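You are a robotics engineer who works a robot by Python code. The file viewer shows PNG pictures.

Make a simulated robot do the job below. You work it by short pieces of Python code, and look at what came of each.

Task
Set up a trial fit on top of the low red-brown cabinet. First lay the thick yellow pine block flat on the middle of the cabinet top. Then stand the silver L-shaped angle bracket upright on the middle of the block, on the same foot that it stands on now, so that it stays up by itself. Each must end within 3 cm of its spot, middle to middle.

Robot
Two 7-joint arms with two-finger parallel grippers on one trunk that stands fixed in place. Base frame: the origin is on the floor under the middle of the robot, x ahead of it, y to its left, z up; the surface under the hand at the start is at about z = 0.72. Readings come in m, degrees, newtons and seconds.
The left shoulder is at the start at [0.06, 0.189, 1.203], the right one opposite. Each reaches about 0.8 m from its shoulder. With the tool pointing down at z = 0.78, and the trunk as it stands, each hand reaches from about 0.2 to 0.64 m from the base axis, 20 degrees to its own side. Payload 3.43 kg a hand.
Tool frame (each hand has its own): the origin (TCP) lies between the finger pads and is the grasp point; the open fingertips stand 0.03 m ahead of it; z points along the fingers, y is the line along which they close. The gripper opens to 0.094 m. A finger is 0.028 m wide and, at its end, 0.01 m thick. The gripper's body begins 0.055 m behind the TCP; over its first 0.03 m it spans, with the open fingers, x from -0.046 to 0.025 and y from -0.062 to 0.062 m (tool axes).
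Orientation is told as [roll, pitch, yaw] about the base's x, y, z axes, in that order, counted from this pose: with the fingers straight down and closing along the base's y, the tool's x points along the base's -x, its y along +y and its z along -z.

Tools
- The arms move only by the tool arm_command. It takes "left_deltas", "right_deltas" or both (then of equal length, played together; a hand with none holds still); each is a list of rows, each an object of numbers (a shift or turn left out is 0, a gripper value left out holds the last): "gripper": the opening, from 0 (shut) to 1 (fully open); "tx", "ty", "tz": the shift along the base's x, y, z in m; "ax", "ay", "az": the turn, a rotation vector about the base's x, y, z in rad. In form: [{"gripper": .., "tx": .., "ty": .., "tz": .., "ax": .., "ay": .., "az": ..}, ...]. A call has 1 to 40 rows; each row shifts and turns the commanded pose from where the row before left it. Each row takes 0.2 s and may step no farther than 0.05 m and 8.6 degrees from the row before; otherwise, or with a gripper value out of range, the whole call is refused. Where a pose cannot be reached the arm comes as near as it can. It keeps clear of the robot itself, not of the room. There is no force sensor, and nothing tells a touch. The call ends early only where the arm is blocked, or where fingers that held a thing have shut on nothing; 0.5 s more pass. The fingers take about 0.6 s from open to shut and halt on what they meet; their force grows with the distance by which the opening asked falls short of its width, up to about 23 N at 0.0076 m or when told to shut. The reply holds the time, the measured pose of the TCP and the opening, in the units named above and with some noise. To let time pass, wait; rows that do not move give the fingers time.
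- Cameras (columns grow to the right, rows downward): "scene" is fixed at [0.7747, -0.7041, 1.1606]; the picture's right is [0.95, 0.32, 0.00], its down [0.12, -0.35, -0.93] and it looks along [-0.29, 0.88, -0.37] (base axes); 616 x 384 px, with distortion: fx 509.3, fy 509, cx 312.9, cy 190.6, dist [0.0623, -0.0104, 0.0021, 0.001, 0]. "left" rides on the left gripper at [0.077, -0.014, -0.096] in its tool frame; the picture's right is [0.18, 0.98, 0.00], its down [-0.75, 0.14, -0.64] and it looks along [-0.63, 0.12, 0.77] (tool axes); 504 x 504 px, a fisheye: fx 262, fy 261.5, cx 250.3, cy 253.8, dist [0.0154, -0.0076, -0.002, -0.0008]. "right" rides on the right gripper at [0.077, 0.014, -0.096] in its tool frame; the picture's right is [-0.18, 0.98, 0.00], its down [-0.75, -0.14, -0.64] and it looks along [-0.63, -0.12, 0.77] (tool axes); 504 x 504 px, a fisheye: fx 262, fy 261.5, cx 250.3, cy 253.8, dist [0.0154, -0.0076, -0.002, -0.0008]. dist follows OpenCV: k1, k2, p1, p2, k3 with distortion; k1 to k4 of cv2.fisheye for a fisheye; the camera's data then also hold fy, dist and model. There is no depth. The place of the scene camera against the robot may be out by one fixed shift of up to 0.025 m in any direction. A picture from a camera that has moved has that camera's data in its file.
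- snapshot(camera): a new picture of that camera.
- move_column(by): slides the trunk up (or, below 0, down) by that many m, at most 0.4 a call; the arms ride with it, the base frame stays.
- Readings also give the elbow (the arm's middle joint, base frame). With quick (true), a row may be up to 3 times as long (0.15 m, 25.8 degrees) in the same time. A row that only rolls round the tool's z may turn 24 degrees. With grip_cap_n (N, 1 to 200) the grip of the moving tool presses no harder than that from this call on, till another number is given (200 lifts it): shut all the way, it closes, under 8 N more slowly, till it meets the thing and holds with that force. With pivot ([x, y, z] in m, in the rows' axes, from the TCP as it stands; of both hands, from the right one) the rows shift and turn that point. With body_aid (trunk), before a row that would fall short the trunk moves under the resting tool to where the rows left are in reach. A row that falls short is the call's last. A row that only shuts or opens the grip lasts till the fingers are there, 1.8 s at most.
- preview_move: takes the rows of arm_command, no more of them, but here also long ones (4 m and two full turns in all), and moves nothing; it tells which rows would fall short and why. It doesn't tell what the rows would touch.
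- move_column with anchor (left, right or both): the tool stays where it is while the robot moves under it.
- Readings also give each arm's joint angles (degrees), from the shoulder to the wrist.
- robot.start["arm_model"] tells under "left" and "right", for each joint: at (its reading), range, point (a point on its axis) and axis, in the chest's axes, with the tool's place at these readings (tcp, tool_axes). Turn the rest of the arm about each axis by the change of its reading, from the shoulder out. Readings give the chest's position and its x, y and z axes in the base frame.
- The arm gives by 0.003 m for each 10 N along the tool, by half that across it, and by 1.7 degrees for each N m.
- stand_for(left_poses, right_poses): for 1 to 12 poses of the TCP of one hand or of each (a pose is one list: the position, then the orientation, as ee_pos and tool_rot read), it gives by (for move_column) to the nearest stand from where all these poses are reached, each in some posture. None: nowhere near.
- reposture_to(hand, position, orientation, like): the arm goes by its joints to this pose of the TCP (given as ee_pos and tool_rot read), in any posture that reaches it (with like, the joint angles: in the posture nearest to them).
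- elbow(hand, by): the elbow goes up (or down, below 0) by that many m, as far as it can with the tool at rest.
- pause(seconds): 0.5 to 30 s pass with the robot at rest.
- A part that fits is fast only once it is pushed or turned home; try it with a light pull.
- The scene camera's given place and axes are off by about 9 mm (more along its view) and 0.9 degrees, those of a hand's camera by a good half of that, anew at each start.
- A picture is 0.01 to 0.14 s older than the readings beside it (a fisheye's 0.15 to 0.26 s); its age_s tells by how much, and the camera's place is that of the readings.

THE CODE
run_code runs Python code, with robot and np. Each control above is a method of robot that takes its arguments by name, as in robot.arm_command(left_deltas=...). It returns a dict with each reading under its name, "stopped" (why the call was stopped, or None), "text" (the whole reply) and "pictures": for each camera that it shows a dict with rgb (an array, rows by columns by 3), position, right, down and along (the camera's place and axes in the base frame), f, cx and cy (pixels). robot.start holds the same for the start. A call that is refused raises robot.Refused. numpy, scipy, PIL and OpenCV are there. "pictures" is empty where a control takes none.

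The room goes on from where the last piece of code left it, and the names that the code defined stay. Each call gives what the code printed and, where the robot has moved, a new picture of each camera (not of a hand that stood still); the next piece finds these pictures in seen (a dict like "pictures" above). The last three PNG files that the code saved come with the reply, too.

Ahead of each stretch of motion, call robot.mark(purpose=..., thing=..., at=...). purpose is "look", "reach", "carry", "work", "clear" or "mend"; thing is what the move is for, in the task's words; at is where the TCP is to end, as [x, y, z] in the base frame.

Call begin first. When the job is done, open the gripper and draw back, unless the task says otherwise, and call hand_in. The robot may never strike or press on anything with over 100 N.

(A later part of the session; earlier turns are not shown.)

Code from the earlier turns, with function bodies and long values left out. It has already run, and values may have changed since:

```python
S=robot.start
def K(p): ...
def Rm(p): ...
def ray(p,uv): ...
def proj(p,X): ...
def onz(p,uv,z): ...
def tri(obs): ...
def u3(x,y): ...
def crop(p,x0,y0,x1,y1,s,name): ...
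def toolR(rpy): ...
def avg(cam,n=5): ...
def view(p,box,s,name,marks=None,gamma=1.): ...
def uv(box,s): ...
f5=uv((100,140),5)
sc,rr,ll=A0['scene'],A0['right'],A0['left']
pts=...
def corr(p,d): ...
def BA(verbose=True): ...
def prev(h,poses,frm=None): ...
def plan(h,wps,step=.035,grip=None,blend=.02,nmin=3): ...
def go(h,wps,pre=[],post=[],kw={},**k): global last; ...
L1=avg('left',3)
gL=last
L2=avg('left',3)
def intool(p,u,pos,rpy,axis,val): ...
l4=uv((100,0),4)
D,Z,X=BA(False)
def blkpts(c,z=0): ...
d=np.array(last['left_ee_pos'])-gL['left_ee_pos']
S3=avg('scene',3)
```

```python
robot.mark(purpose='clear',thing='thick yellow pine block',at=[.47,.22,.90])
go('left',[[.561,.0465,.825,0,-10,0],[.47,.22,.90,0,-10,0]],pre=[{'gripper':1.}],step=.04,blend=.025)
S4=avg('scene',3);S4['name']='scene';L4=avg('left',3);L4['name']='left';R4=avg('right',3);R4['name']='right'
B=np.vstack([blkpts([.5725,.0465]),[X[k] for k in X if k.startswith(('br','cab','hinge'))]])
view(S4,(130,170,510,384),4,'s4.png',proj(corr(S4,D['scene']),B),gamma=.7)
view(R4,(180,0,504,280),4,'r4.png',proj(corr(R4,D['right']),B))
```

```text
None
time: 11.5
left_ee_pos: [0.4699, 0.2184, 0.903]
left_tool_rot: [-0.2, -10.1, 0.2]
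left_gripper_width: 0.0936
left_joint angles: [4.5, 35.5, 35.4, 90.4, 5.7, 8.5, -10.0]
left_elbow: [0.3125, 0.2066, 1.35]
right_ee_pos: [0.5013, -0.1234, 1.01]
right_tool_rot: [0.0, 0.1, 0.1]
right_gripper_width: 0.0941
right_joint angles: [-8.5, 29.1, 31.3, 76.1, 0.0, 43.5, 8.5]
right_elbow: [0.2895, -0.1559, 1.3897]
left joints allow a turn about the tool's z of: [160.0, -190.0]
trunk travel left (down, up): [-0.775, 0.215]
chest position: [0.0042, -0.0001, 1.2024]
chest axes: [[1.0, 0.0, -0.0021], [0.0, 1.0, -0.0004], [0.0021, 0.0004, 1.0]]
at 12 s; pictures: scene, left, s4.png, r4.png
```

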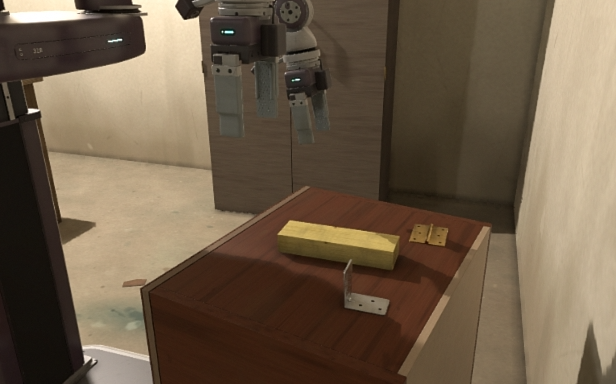

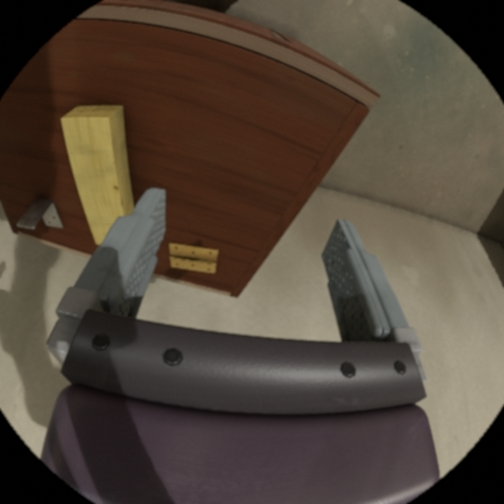

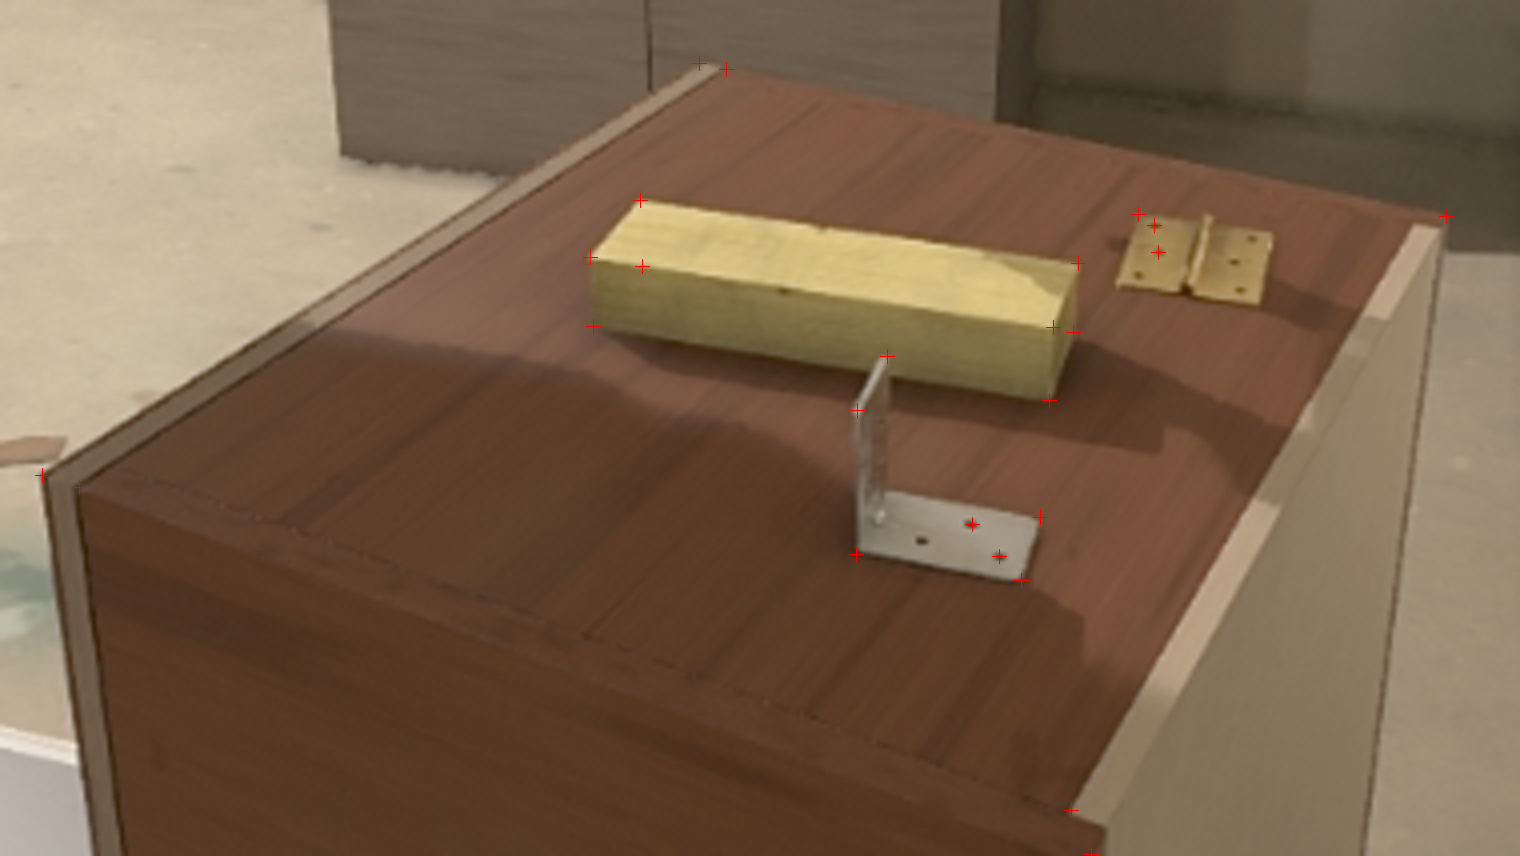

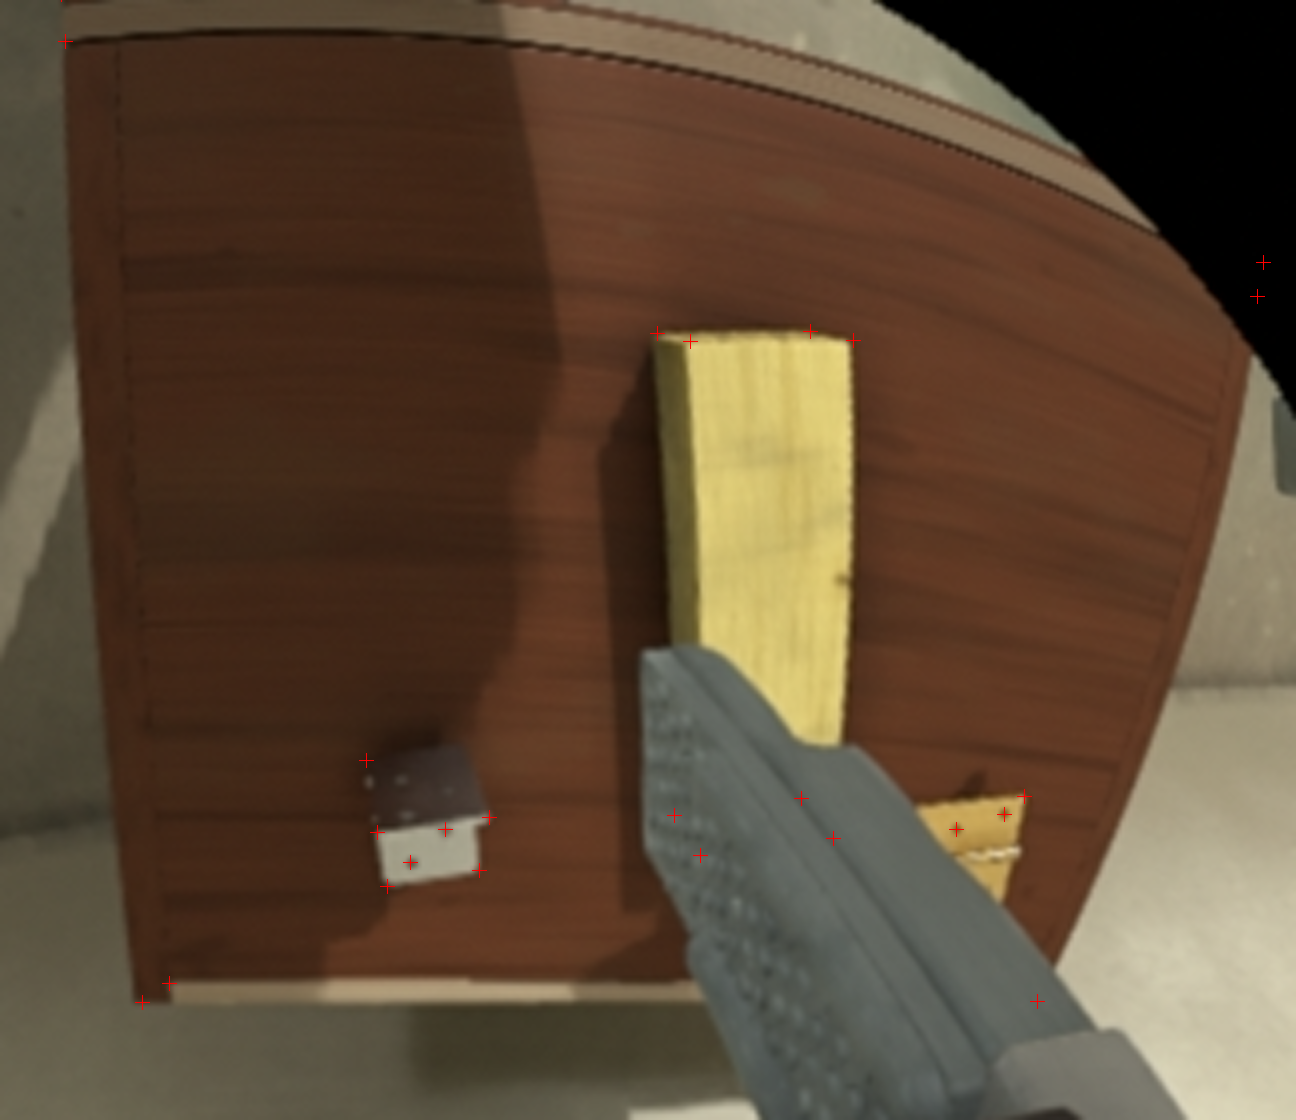

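```python
print({k:X[k] for k in X if k.startswith('br')})
robot.mark(purpose='reach',thing='silver L-shaped angle bracket',at=[.623,-.091,.776])
go('right',[[.612,-.091,.822,0,-18,0]],step=.042,grip=.75)
R5=avg('right',3);R5['name']='right';S5=avg('scene',3);S5['name']='scene'
BR=np.array([X[k] for k in X if k.startswith('br')])
view(R5,(150,100,370,290),6,'r5.png',proj(corr(R5,D['right']),BR),gamma=.7)
def tipsW(h,r):
    w=r[h+'_gripper_width']/2
    return r[h+'_ee_pos']+np.array([[x,y,.0293] for y in(-w,w) for x in(.0135,-.0135)])@toolR(r[h+'_tool_rot']).T
view(S5,(290,200,410,330),8,'s5.png',proj(corr(S5,D['scene']),np.vstack([BR,tipsW('right',last)])),gamma=.7)
```

```text
{'br_top_r': array([ 0.6253, -0.1108,  0.7779]), 'br_top_l': array([ 0.6259, -0.0715,  0.7779]), 'br_toe_r': array([ 0.6851, -0.1106,  0.7215]), 'br_toe_l': array([ 0.6843, -0.0707,  0.7215]), 'br_hole': array([ 0.675 , -0.0992,  0.7215]), 'br_hole2': array([ 0.6619, -0.0831,  0.7215]), 'br_heel_r': array([ 0.6258, -0.1104,  0.719 ])}
None
time: 14.2
left_ee_pos: [0.4699, 0.2184, 0.9027]
left_tool_rot: [-0.1, -10.0, 0.2]
left_gripper_width: 0.0936
left_joint angles: [4.5, 35.6, 35.3, 90.5, 5.1, 8.5, -9.4]
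left_elbow: [0.3125, 0.2066, 1.35]
right_ee_pos: [0.6108, -0.0912, 0.8243]
right_tool_rot: [-0.1, -17.8, -0.1]
right_gripper_width: 0.071
right_joint angles: [-11.4, 67.6, 28.1, 46.2, -10.2, 20.8, 20.5]
right_elbow: [0.3542, -0.1304, 1.2116]
right joints allow a turn about the tool's z of: [150.0, -190.0]
trunk travel left (down, up): [-0.775, 0.215]
chest position: [0.0037, 0.0011, 1.2021]
chest axes: [[1.0, 0.0, -0.0024], [0.0, 1.0, -0.0004], [0.0024, 0.0004, 1.0]]
at 14 s; pictures: scene, right, r5.png, s5.png
```

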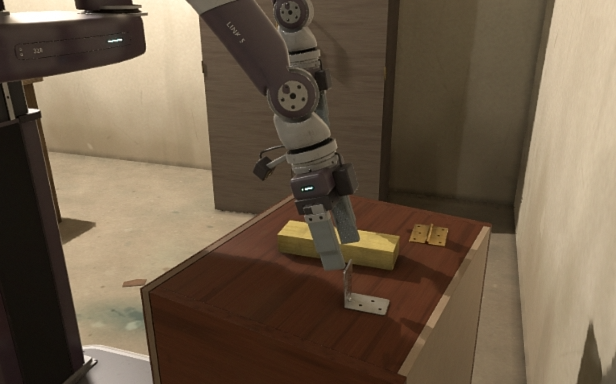

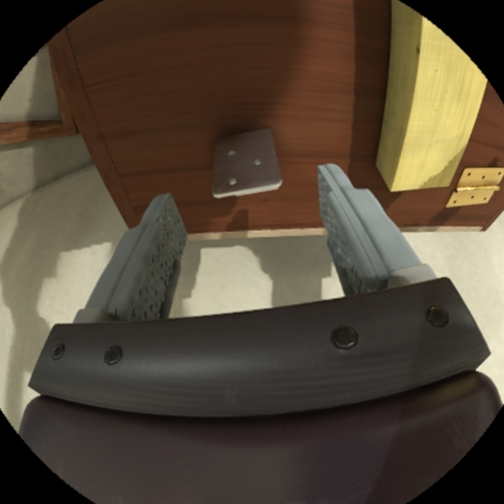

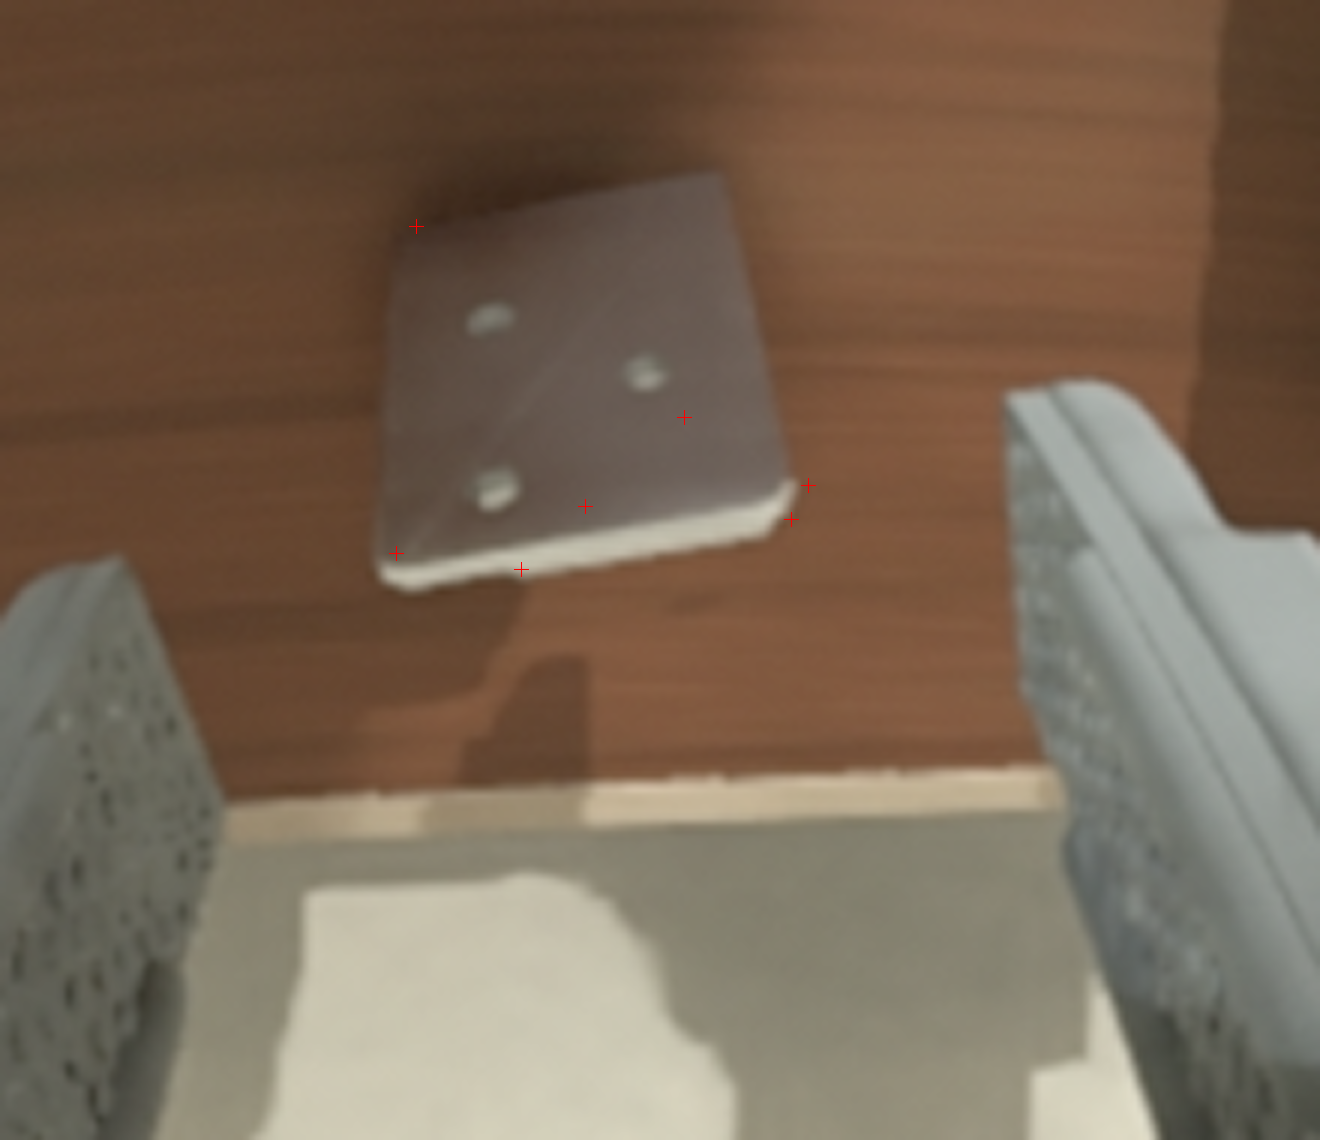

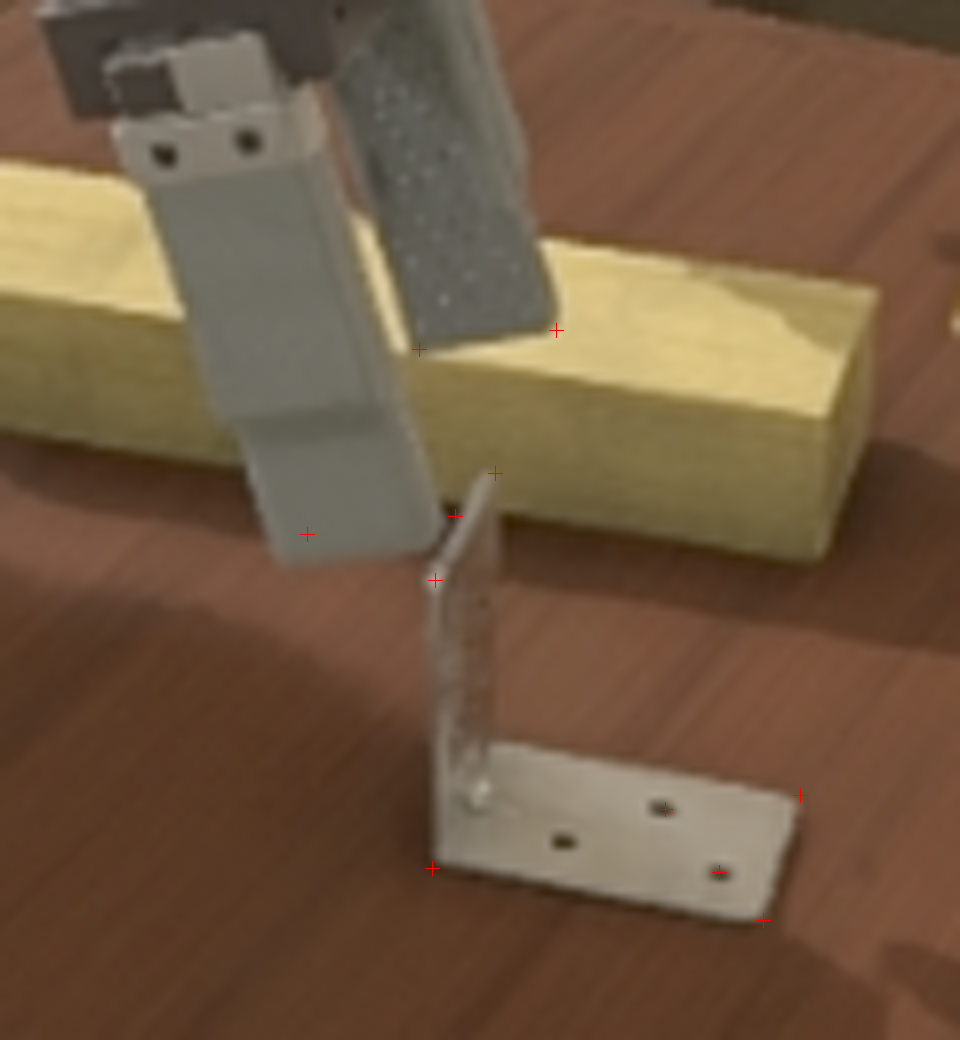

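```python
go('right',[[.624,-.0927,.773,0,-18,0]],step=.022,post=[{'gripper':0.}])
gR=last
S6=avg('scene',3);view(S6,(290,200,410,330),8,'s6.png',proj(corr(S6,D['scene']),np.vstack([BR,tipsW('right',last)])),gamma=.7)
R6=avg('right',3);view(R6,(150,110,370,330),5,'r6.png',gamma=.7)
```

```text
None
time: 16.4
left_ee_pos: [0.4699, 0.2184, 0.9027]
left_tool_rot: [-0.1, -10.0, 0.2]
left_gripper_width: 0.0936
left_joint angles: [4.5, 35.6, 35.3, 90.5, 5.1, 8.5, -9.4]
left_elbow: [0.3125, 0.2066, 1.35]
right_ee_pos: [0.6215, -0.0922, 0.7747]
right_tool_rot: [0.0, -17.9, -0.1]
right_gripper_width: 0.0395
right_joint angles: [-11.1, 82.2, 21.3, 36.0, -9.0, 23.1, 18.8]
right_elbow: [0.3581, -0.1306, 1.1513]
right joints allow a turn about the tool's z of: [150.0, -190.0]
trunk travel left (down, up): [-0.775, 0.215]
chest position: [0.0038, 0.0011, 1.202]
chest axes: [[1.0, 0.0, -0.0025], [0.0, 1.0, -0.0004], [0.0025, 0.0004, 1.0]]
at 16 s; pictures: scene, right, s6.png, r6.png
```

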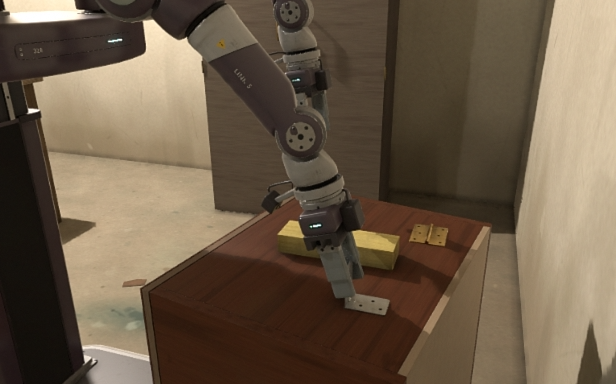

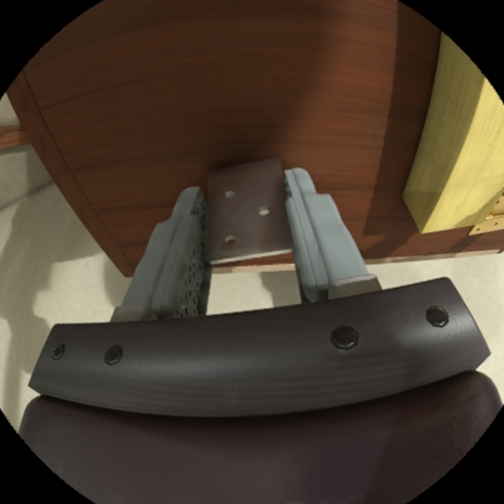

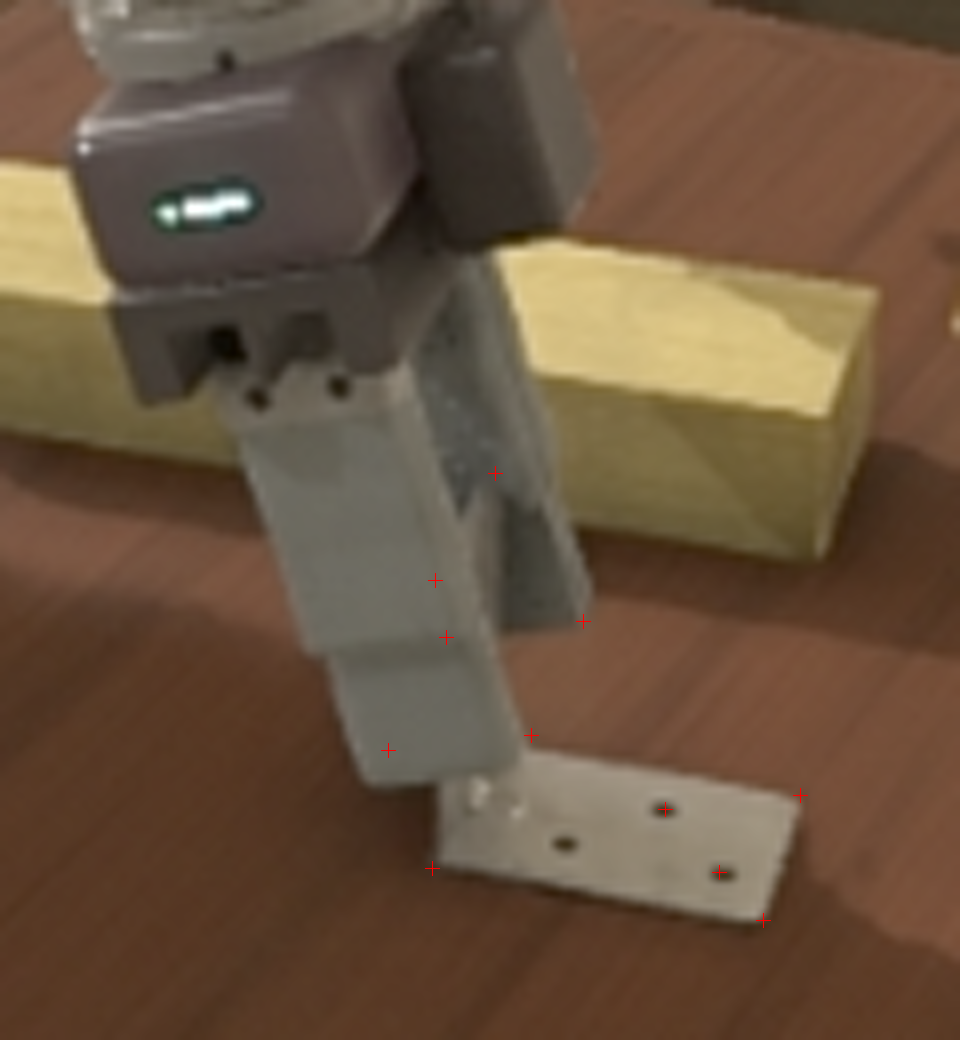

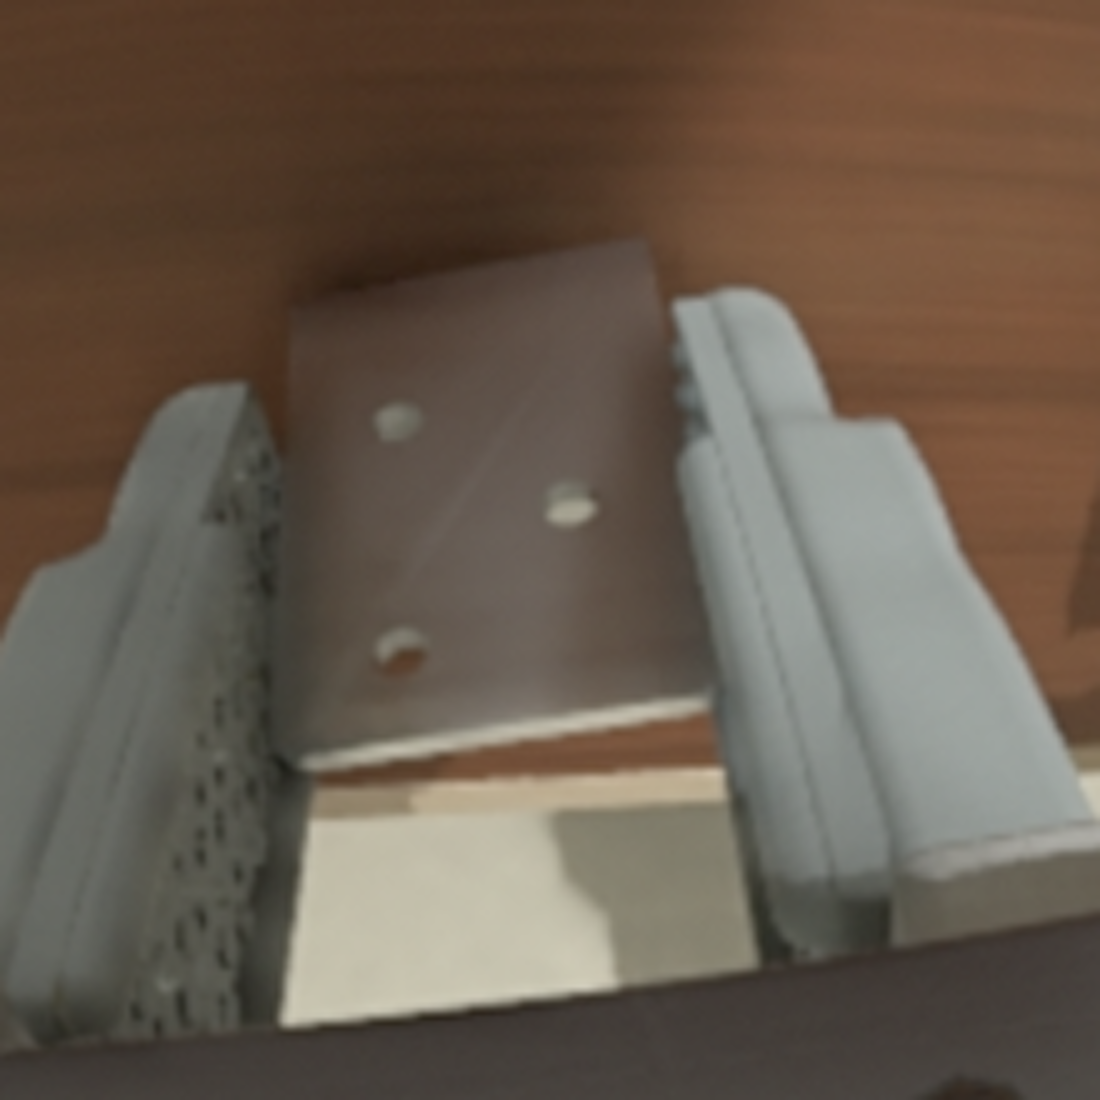

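```python
robot.mark(purpose='carry',thing='silver L-shaped angle bracket',at=[.544,.046,.808])
go('right',[[.620,-.090,.838,0,-18,0],[.544,.046,.838,0,-18,0],[.544,.046,.816,0,-18,0]],step=.028,blend=.03)
d=np.array(last['right_ee_pos'])-gR['right_ee_pos'];print(d)
S7=avg('scene',3);view(S7,(270,170,410,280),8,'s7.png',proj(corr(S7,D['scene']),BR+d),gamma=.9)
L7=avg('left',3);view(L7,(30,90,170,270),6,'l7.png',proj(corr(L7,D['left']),BR+d),gamma=.8)
```

```text
None
time: 19.4
left_ee_pos: [0.4698, 0.2188, 0.9026]
left_tool_rot: [-0.1, -10.0, 0.2]
left_gripper_width: 0.0936
left_joint angles: [4.5, 35.6, 35.3, 90.5, 5.1, 8.5, -9.4]
left_elbow: [0.3125, 0.2066, 1.35]
right_ee_pos: [0.542, 0.0451, 0.8191]
right_tool_rot: [-0.1, -18.0, 0.1]
right_gripper_width: 0.0395
right_joint angles: [-29.3, 63.2, 35.7, 45.6, -24.7, 21.4, 51.2]
right_elbow: [0.3146, -0.0445, 1.2158]
right joints allow a turn about the tool's z of: [130.0, -230.0]
trunk travel left (down, up): [-0.775, 0.215]
chest position: [0.0028, 0.0013, 1.2024]
chest axes: [[1.0, 0.0, -0.0022], [0.0, 1.0, -0.0009], [0.0022, 0.0009, 1.0]]
[-0.0795  0.1373  0.0444]
at 19 s; pictures: scene, right, s7.png, l7.png
```

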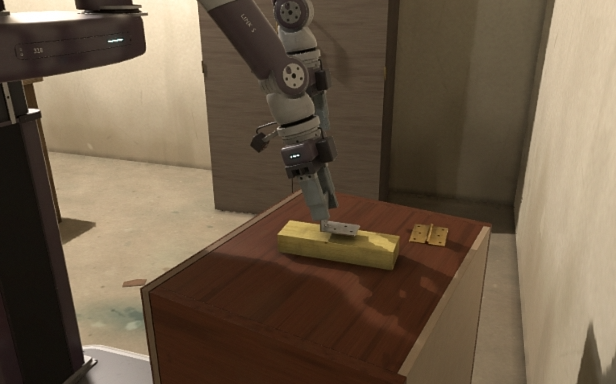

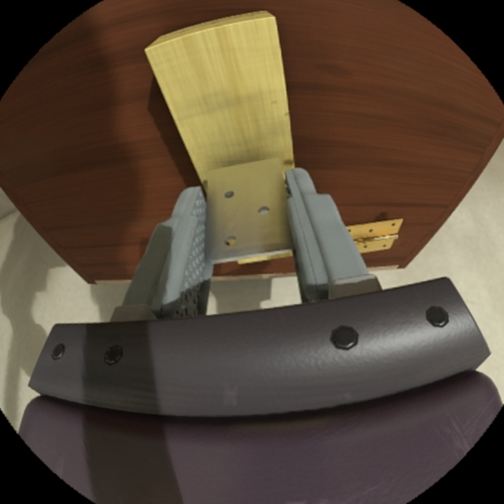

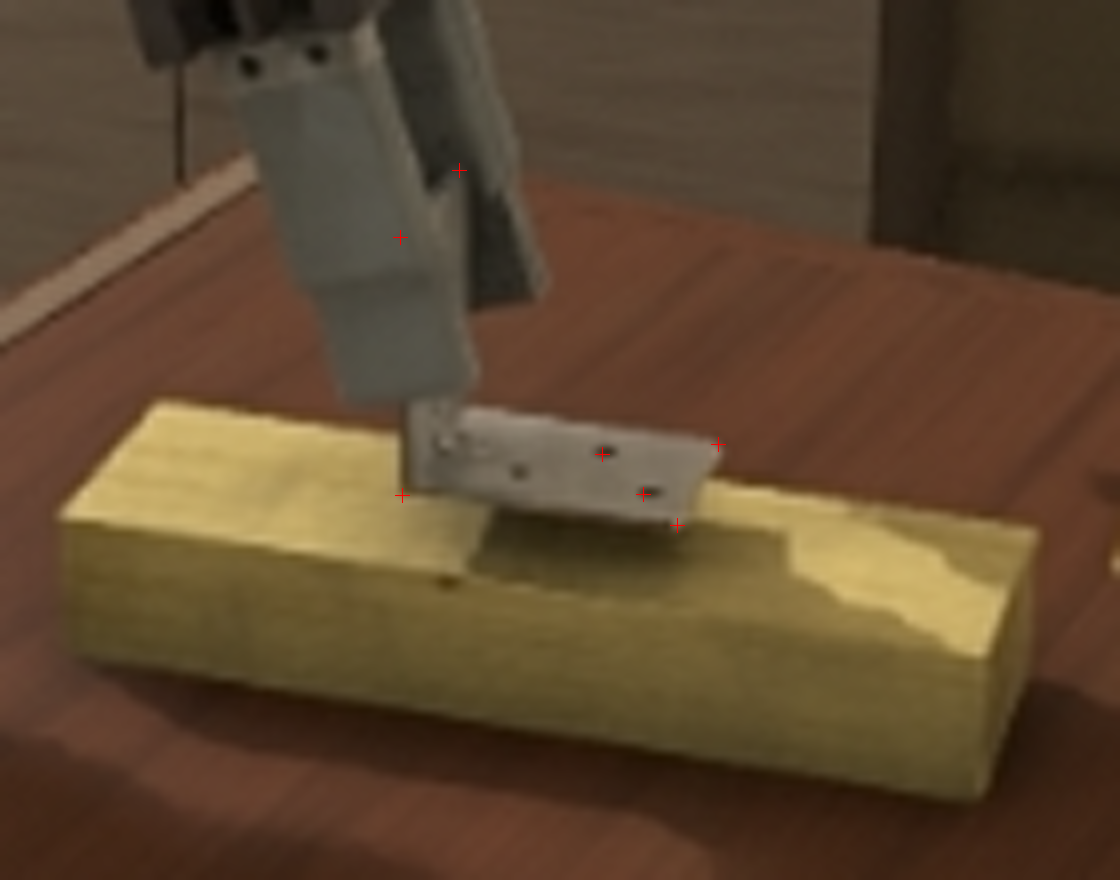

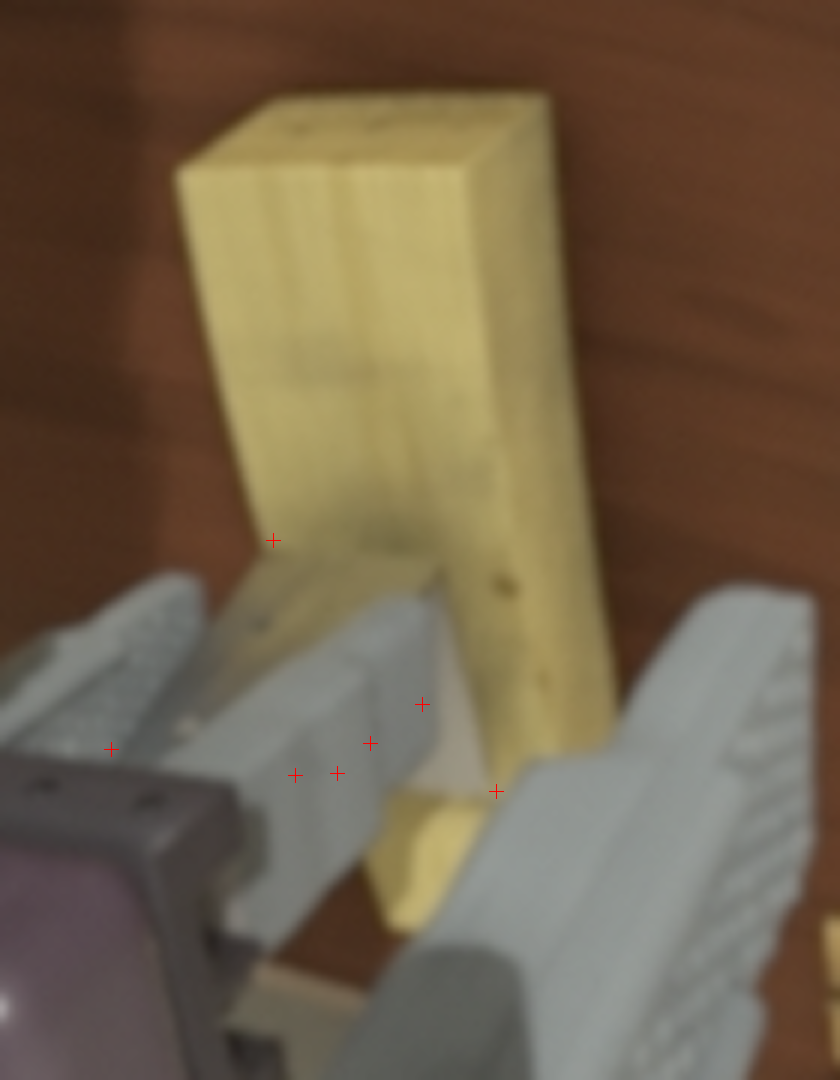

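```python
go('right',[[.544,.0465,.8055,0,-18,0]],nmin=3)
d=np.array(last['right_ee_pos'])-gR['right_ee_pos'];print(d)
S8=avg('scene',3);view(S8,(270,170,410,280),8,'s8.png',proj(corr(S8,D['scene']),BR+np.r_[d[:2],.035]),gamma=.9)
```

```text
None
time: 20.6
left_ee_pos: [0.4699, 0.2188, 0.9026]
left_tool_rot: [-0.1, -10.0, 0.2]
left_gripper_width: 0.0936
left_joint angles: [4.5, 35.6, 35.3, 90.5, 5.1, 8.5, -9.4]
left_elbow: [0.3125, 0.2066, 1.35]
right_ee_pos: [0.5437, 0.0471, 0.8082]
right_tool_rot: [-0.1, -18.0, 0.1]
right_gripper_width: 0.0395
right_joint angles: [-29.3, 65.5, 35.1, 44.1, -24.9, 21.3, 51.5]
right_elbow: [0.3151, -0.0449, 1.2036]
right joints allow a turn about the tool's z of: [130.0, -230.0]
trunk travel left (down, up): [-0.775, 0.215]
chest position: [0.0028, 0.0012, 1.2023]
chest axes: [[1.0, 0.0, -0.0022], [0.0, 1.0, -0.0009], [0.0022, 0.0009, 1.0]]
[-0.0778  0.1393  0.0335]
at 21 s; pictures: scene, right, s8.png
```

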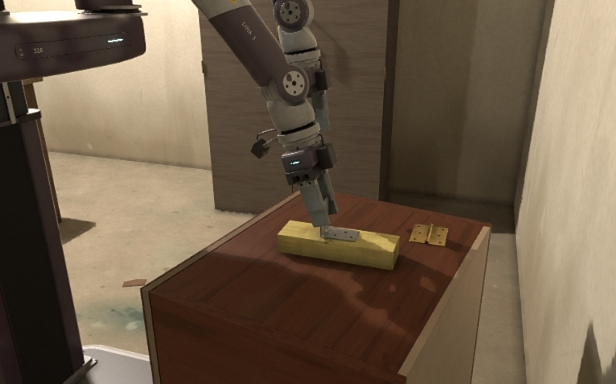

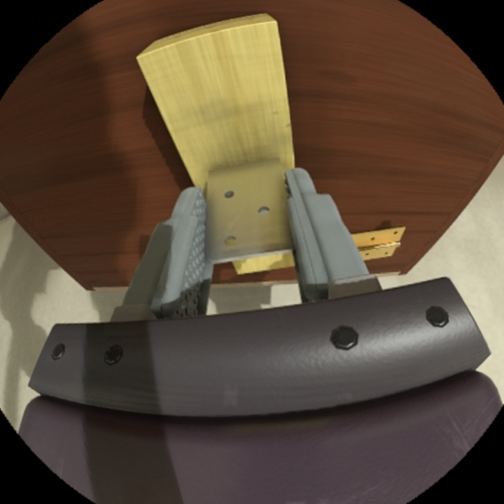

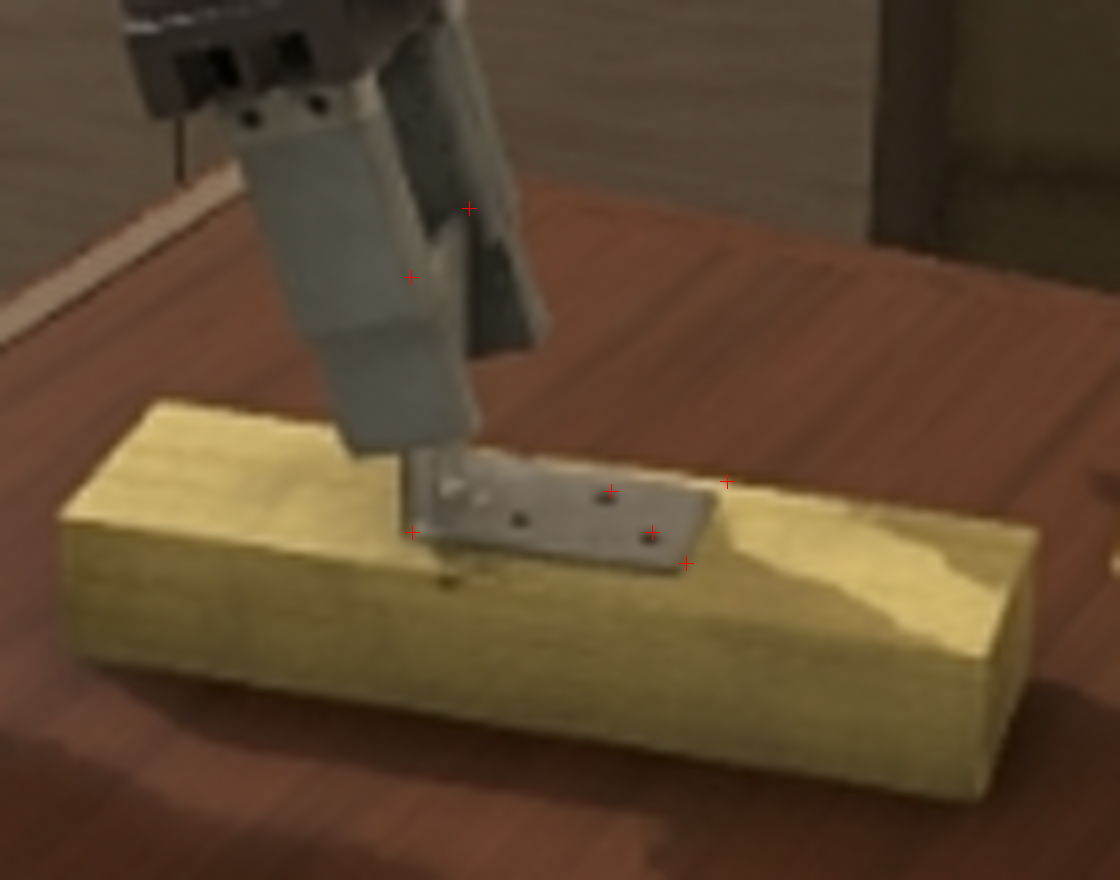

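```python
robot.mark(purpose='clear',thing='silver L-shaped angle bracket',at=[.48,-.05,.93])
go('right',[[.525,.0465,.88,0,-18,0],[.48,-.05,.93,0,-12,0]],pre=[{'gripper':1.}],step=.035,blend=.025)
S9=avg('scene',4);R9=avg('right',4);L9=avg('left',4)
B=np.vstack([blkpts([.5725,.0465]),BR+[-.079,.1375,.0345],[X[k] for k in X if k.startswith(('cab','hinge'))]])
view(S9,(260,170,470,290),7,'s9.png',proj(corr(S9,D['scene']),B),gamma=.8)
view(R9,(230,40,450,280),5,'r9.png',proj(corr(R9,D['right']),B))
view(L9,(30,90,230,290),5,'l9.png',proj(corr(L9,D['left']),B),gamma=.8)
print('cabinet middle',np.mean([X[k] for k in['cab_near_l','cab_near_r','cab_far_l','cab_far_r']],0))
print('bracket middle',BR[:4].mean(0)+[-.079,.1375,.0345])
```

```text
None
time: 23.4
left_ee_pos: [0.47, 0.2184, 0.9026]
left_tool_rot: [-0.1, -10.0, 0.2]
left_gripper_width: 0.0936
left_joint angles: [4.5, 35.7, 35.2, 90.4, 5.1, 8.6, -9.4]
left_elbow: [0.3125, 0.2066, 1.35]
right_ee_pos: [0.4801, -0.0505, 0.9333]
right_tool_rot: [-0.1, -12.0, 0.3]
right_gripper_width: 0.0936
right_joint angles: [-20.3, 28.9, 44.2, 78.2, -13.9, 17.9, 32.8]
right_elbow: [0.2811, -0.1069, 1.3561]
right joints allow a turn about the tool's z of: [140.0, -210.0]
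trunk travel left (down, up): [-0.775, 0.215]
chest position: [0.0025, 0.0003, 1.2023]
chest axes: [[1.0, 0.0, -0.002], [0.0, 1.0, -0.0005], [0.002, 0.0005, 1.0]]
cabinet middle [0.5701 0.0482 0.719 ]
bracket middle [0.5761 0.0466 0.7842]
at 23 s; pictures: scene, right, s9.png, r9.png, l9.png
```

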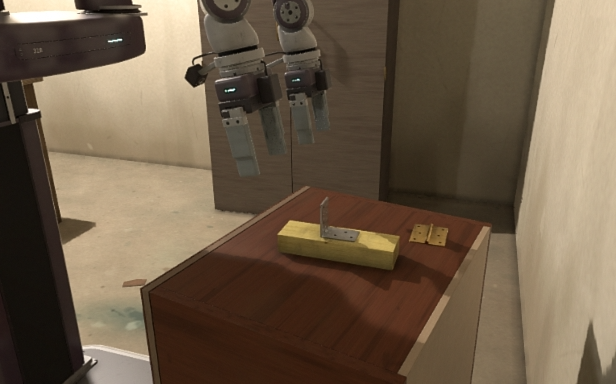

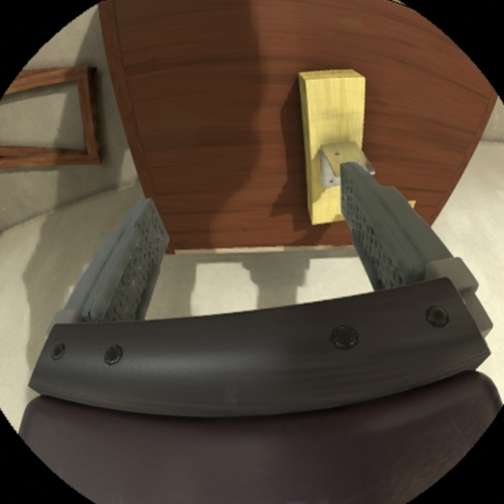

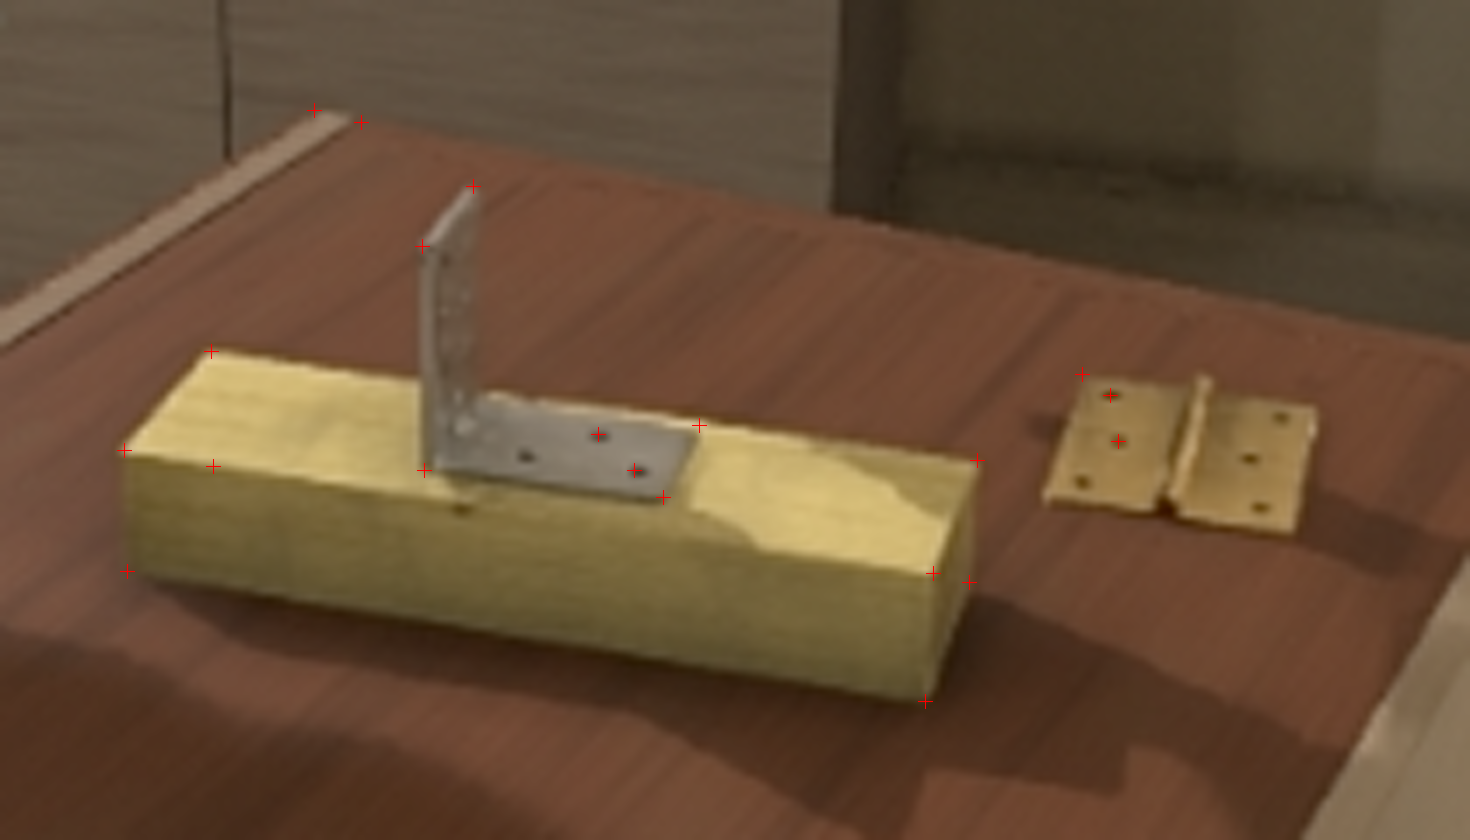

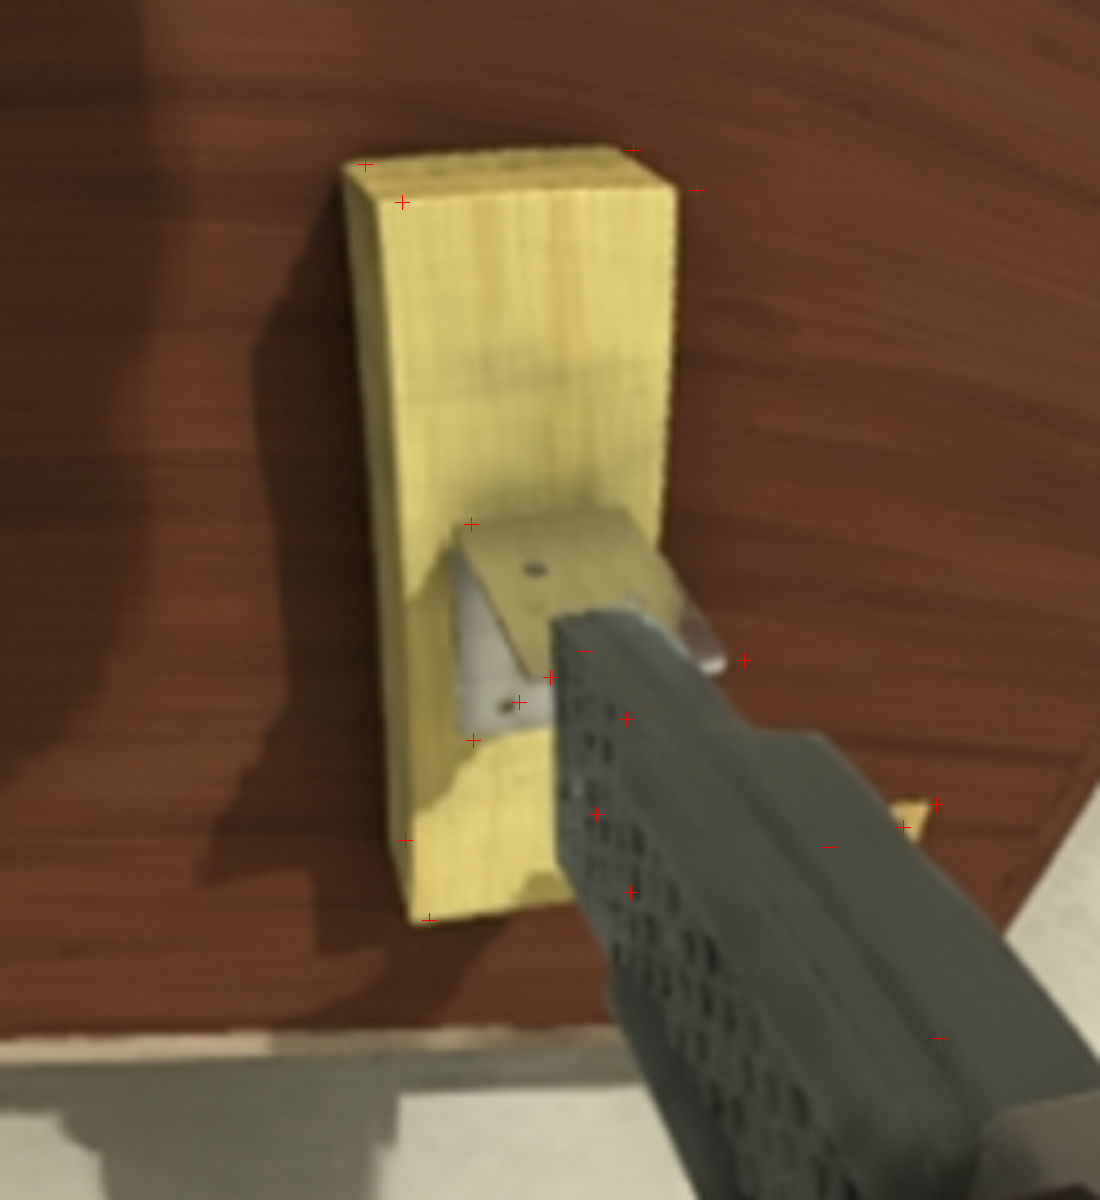

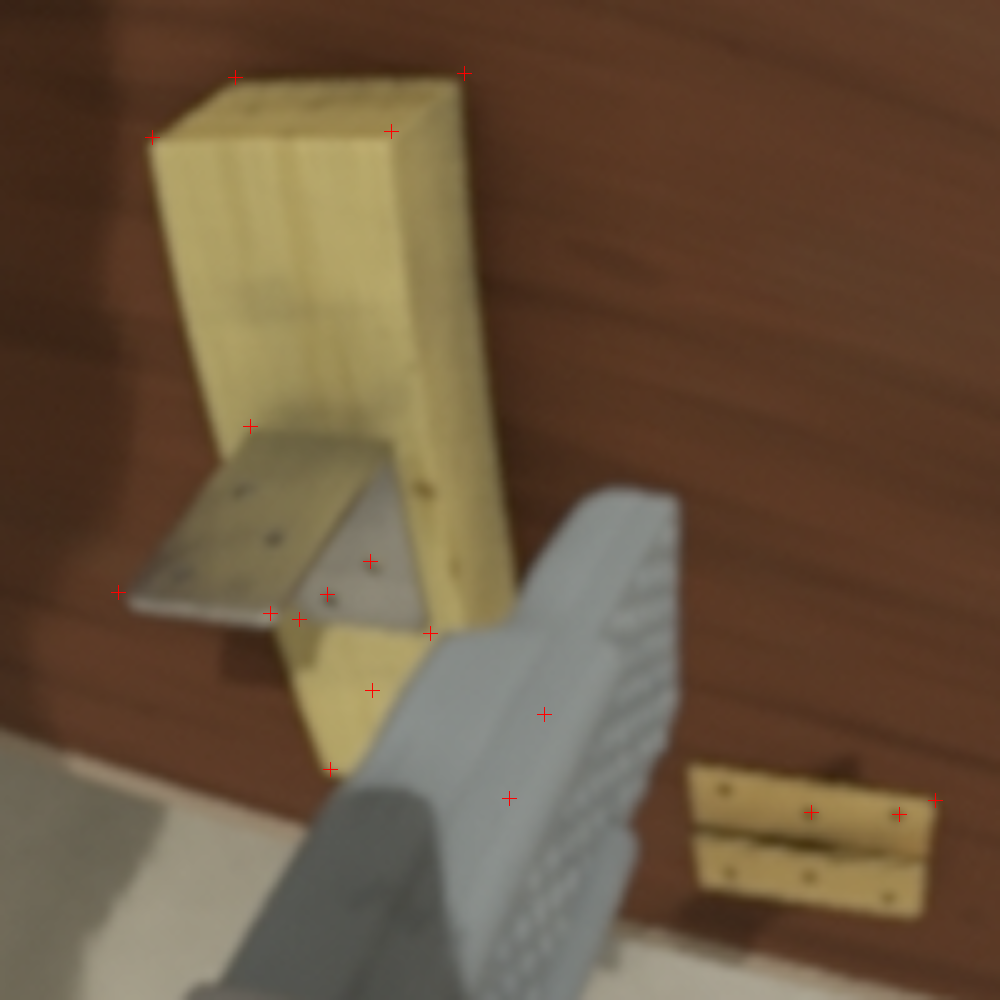

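Request:
hand_in()

```text
Handed in.
```

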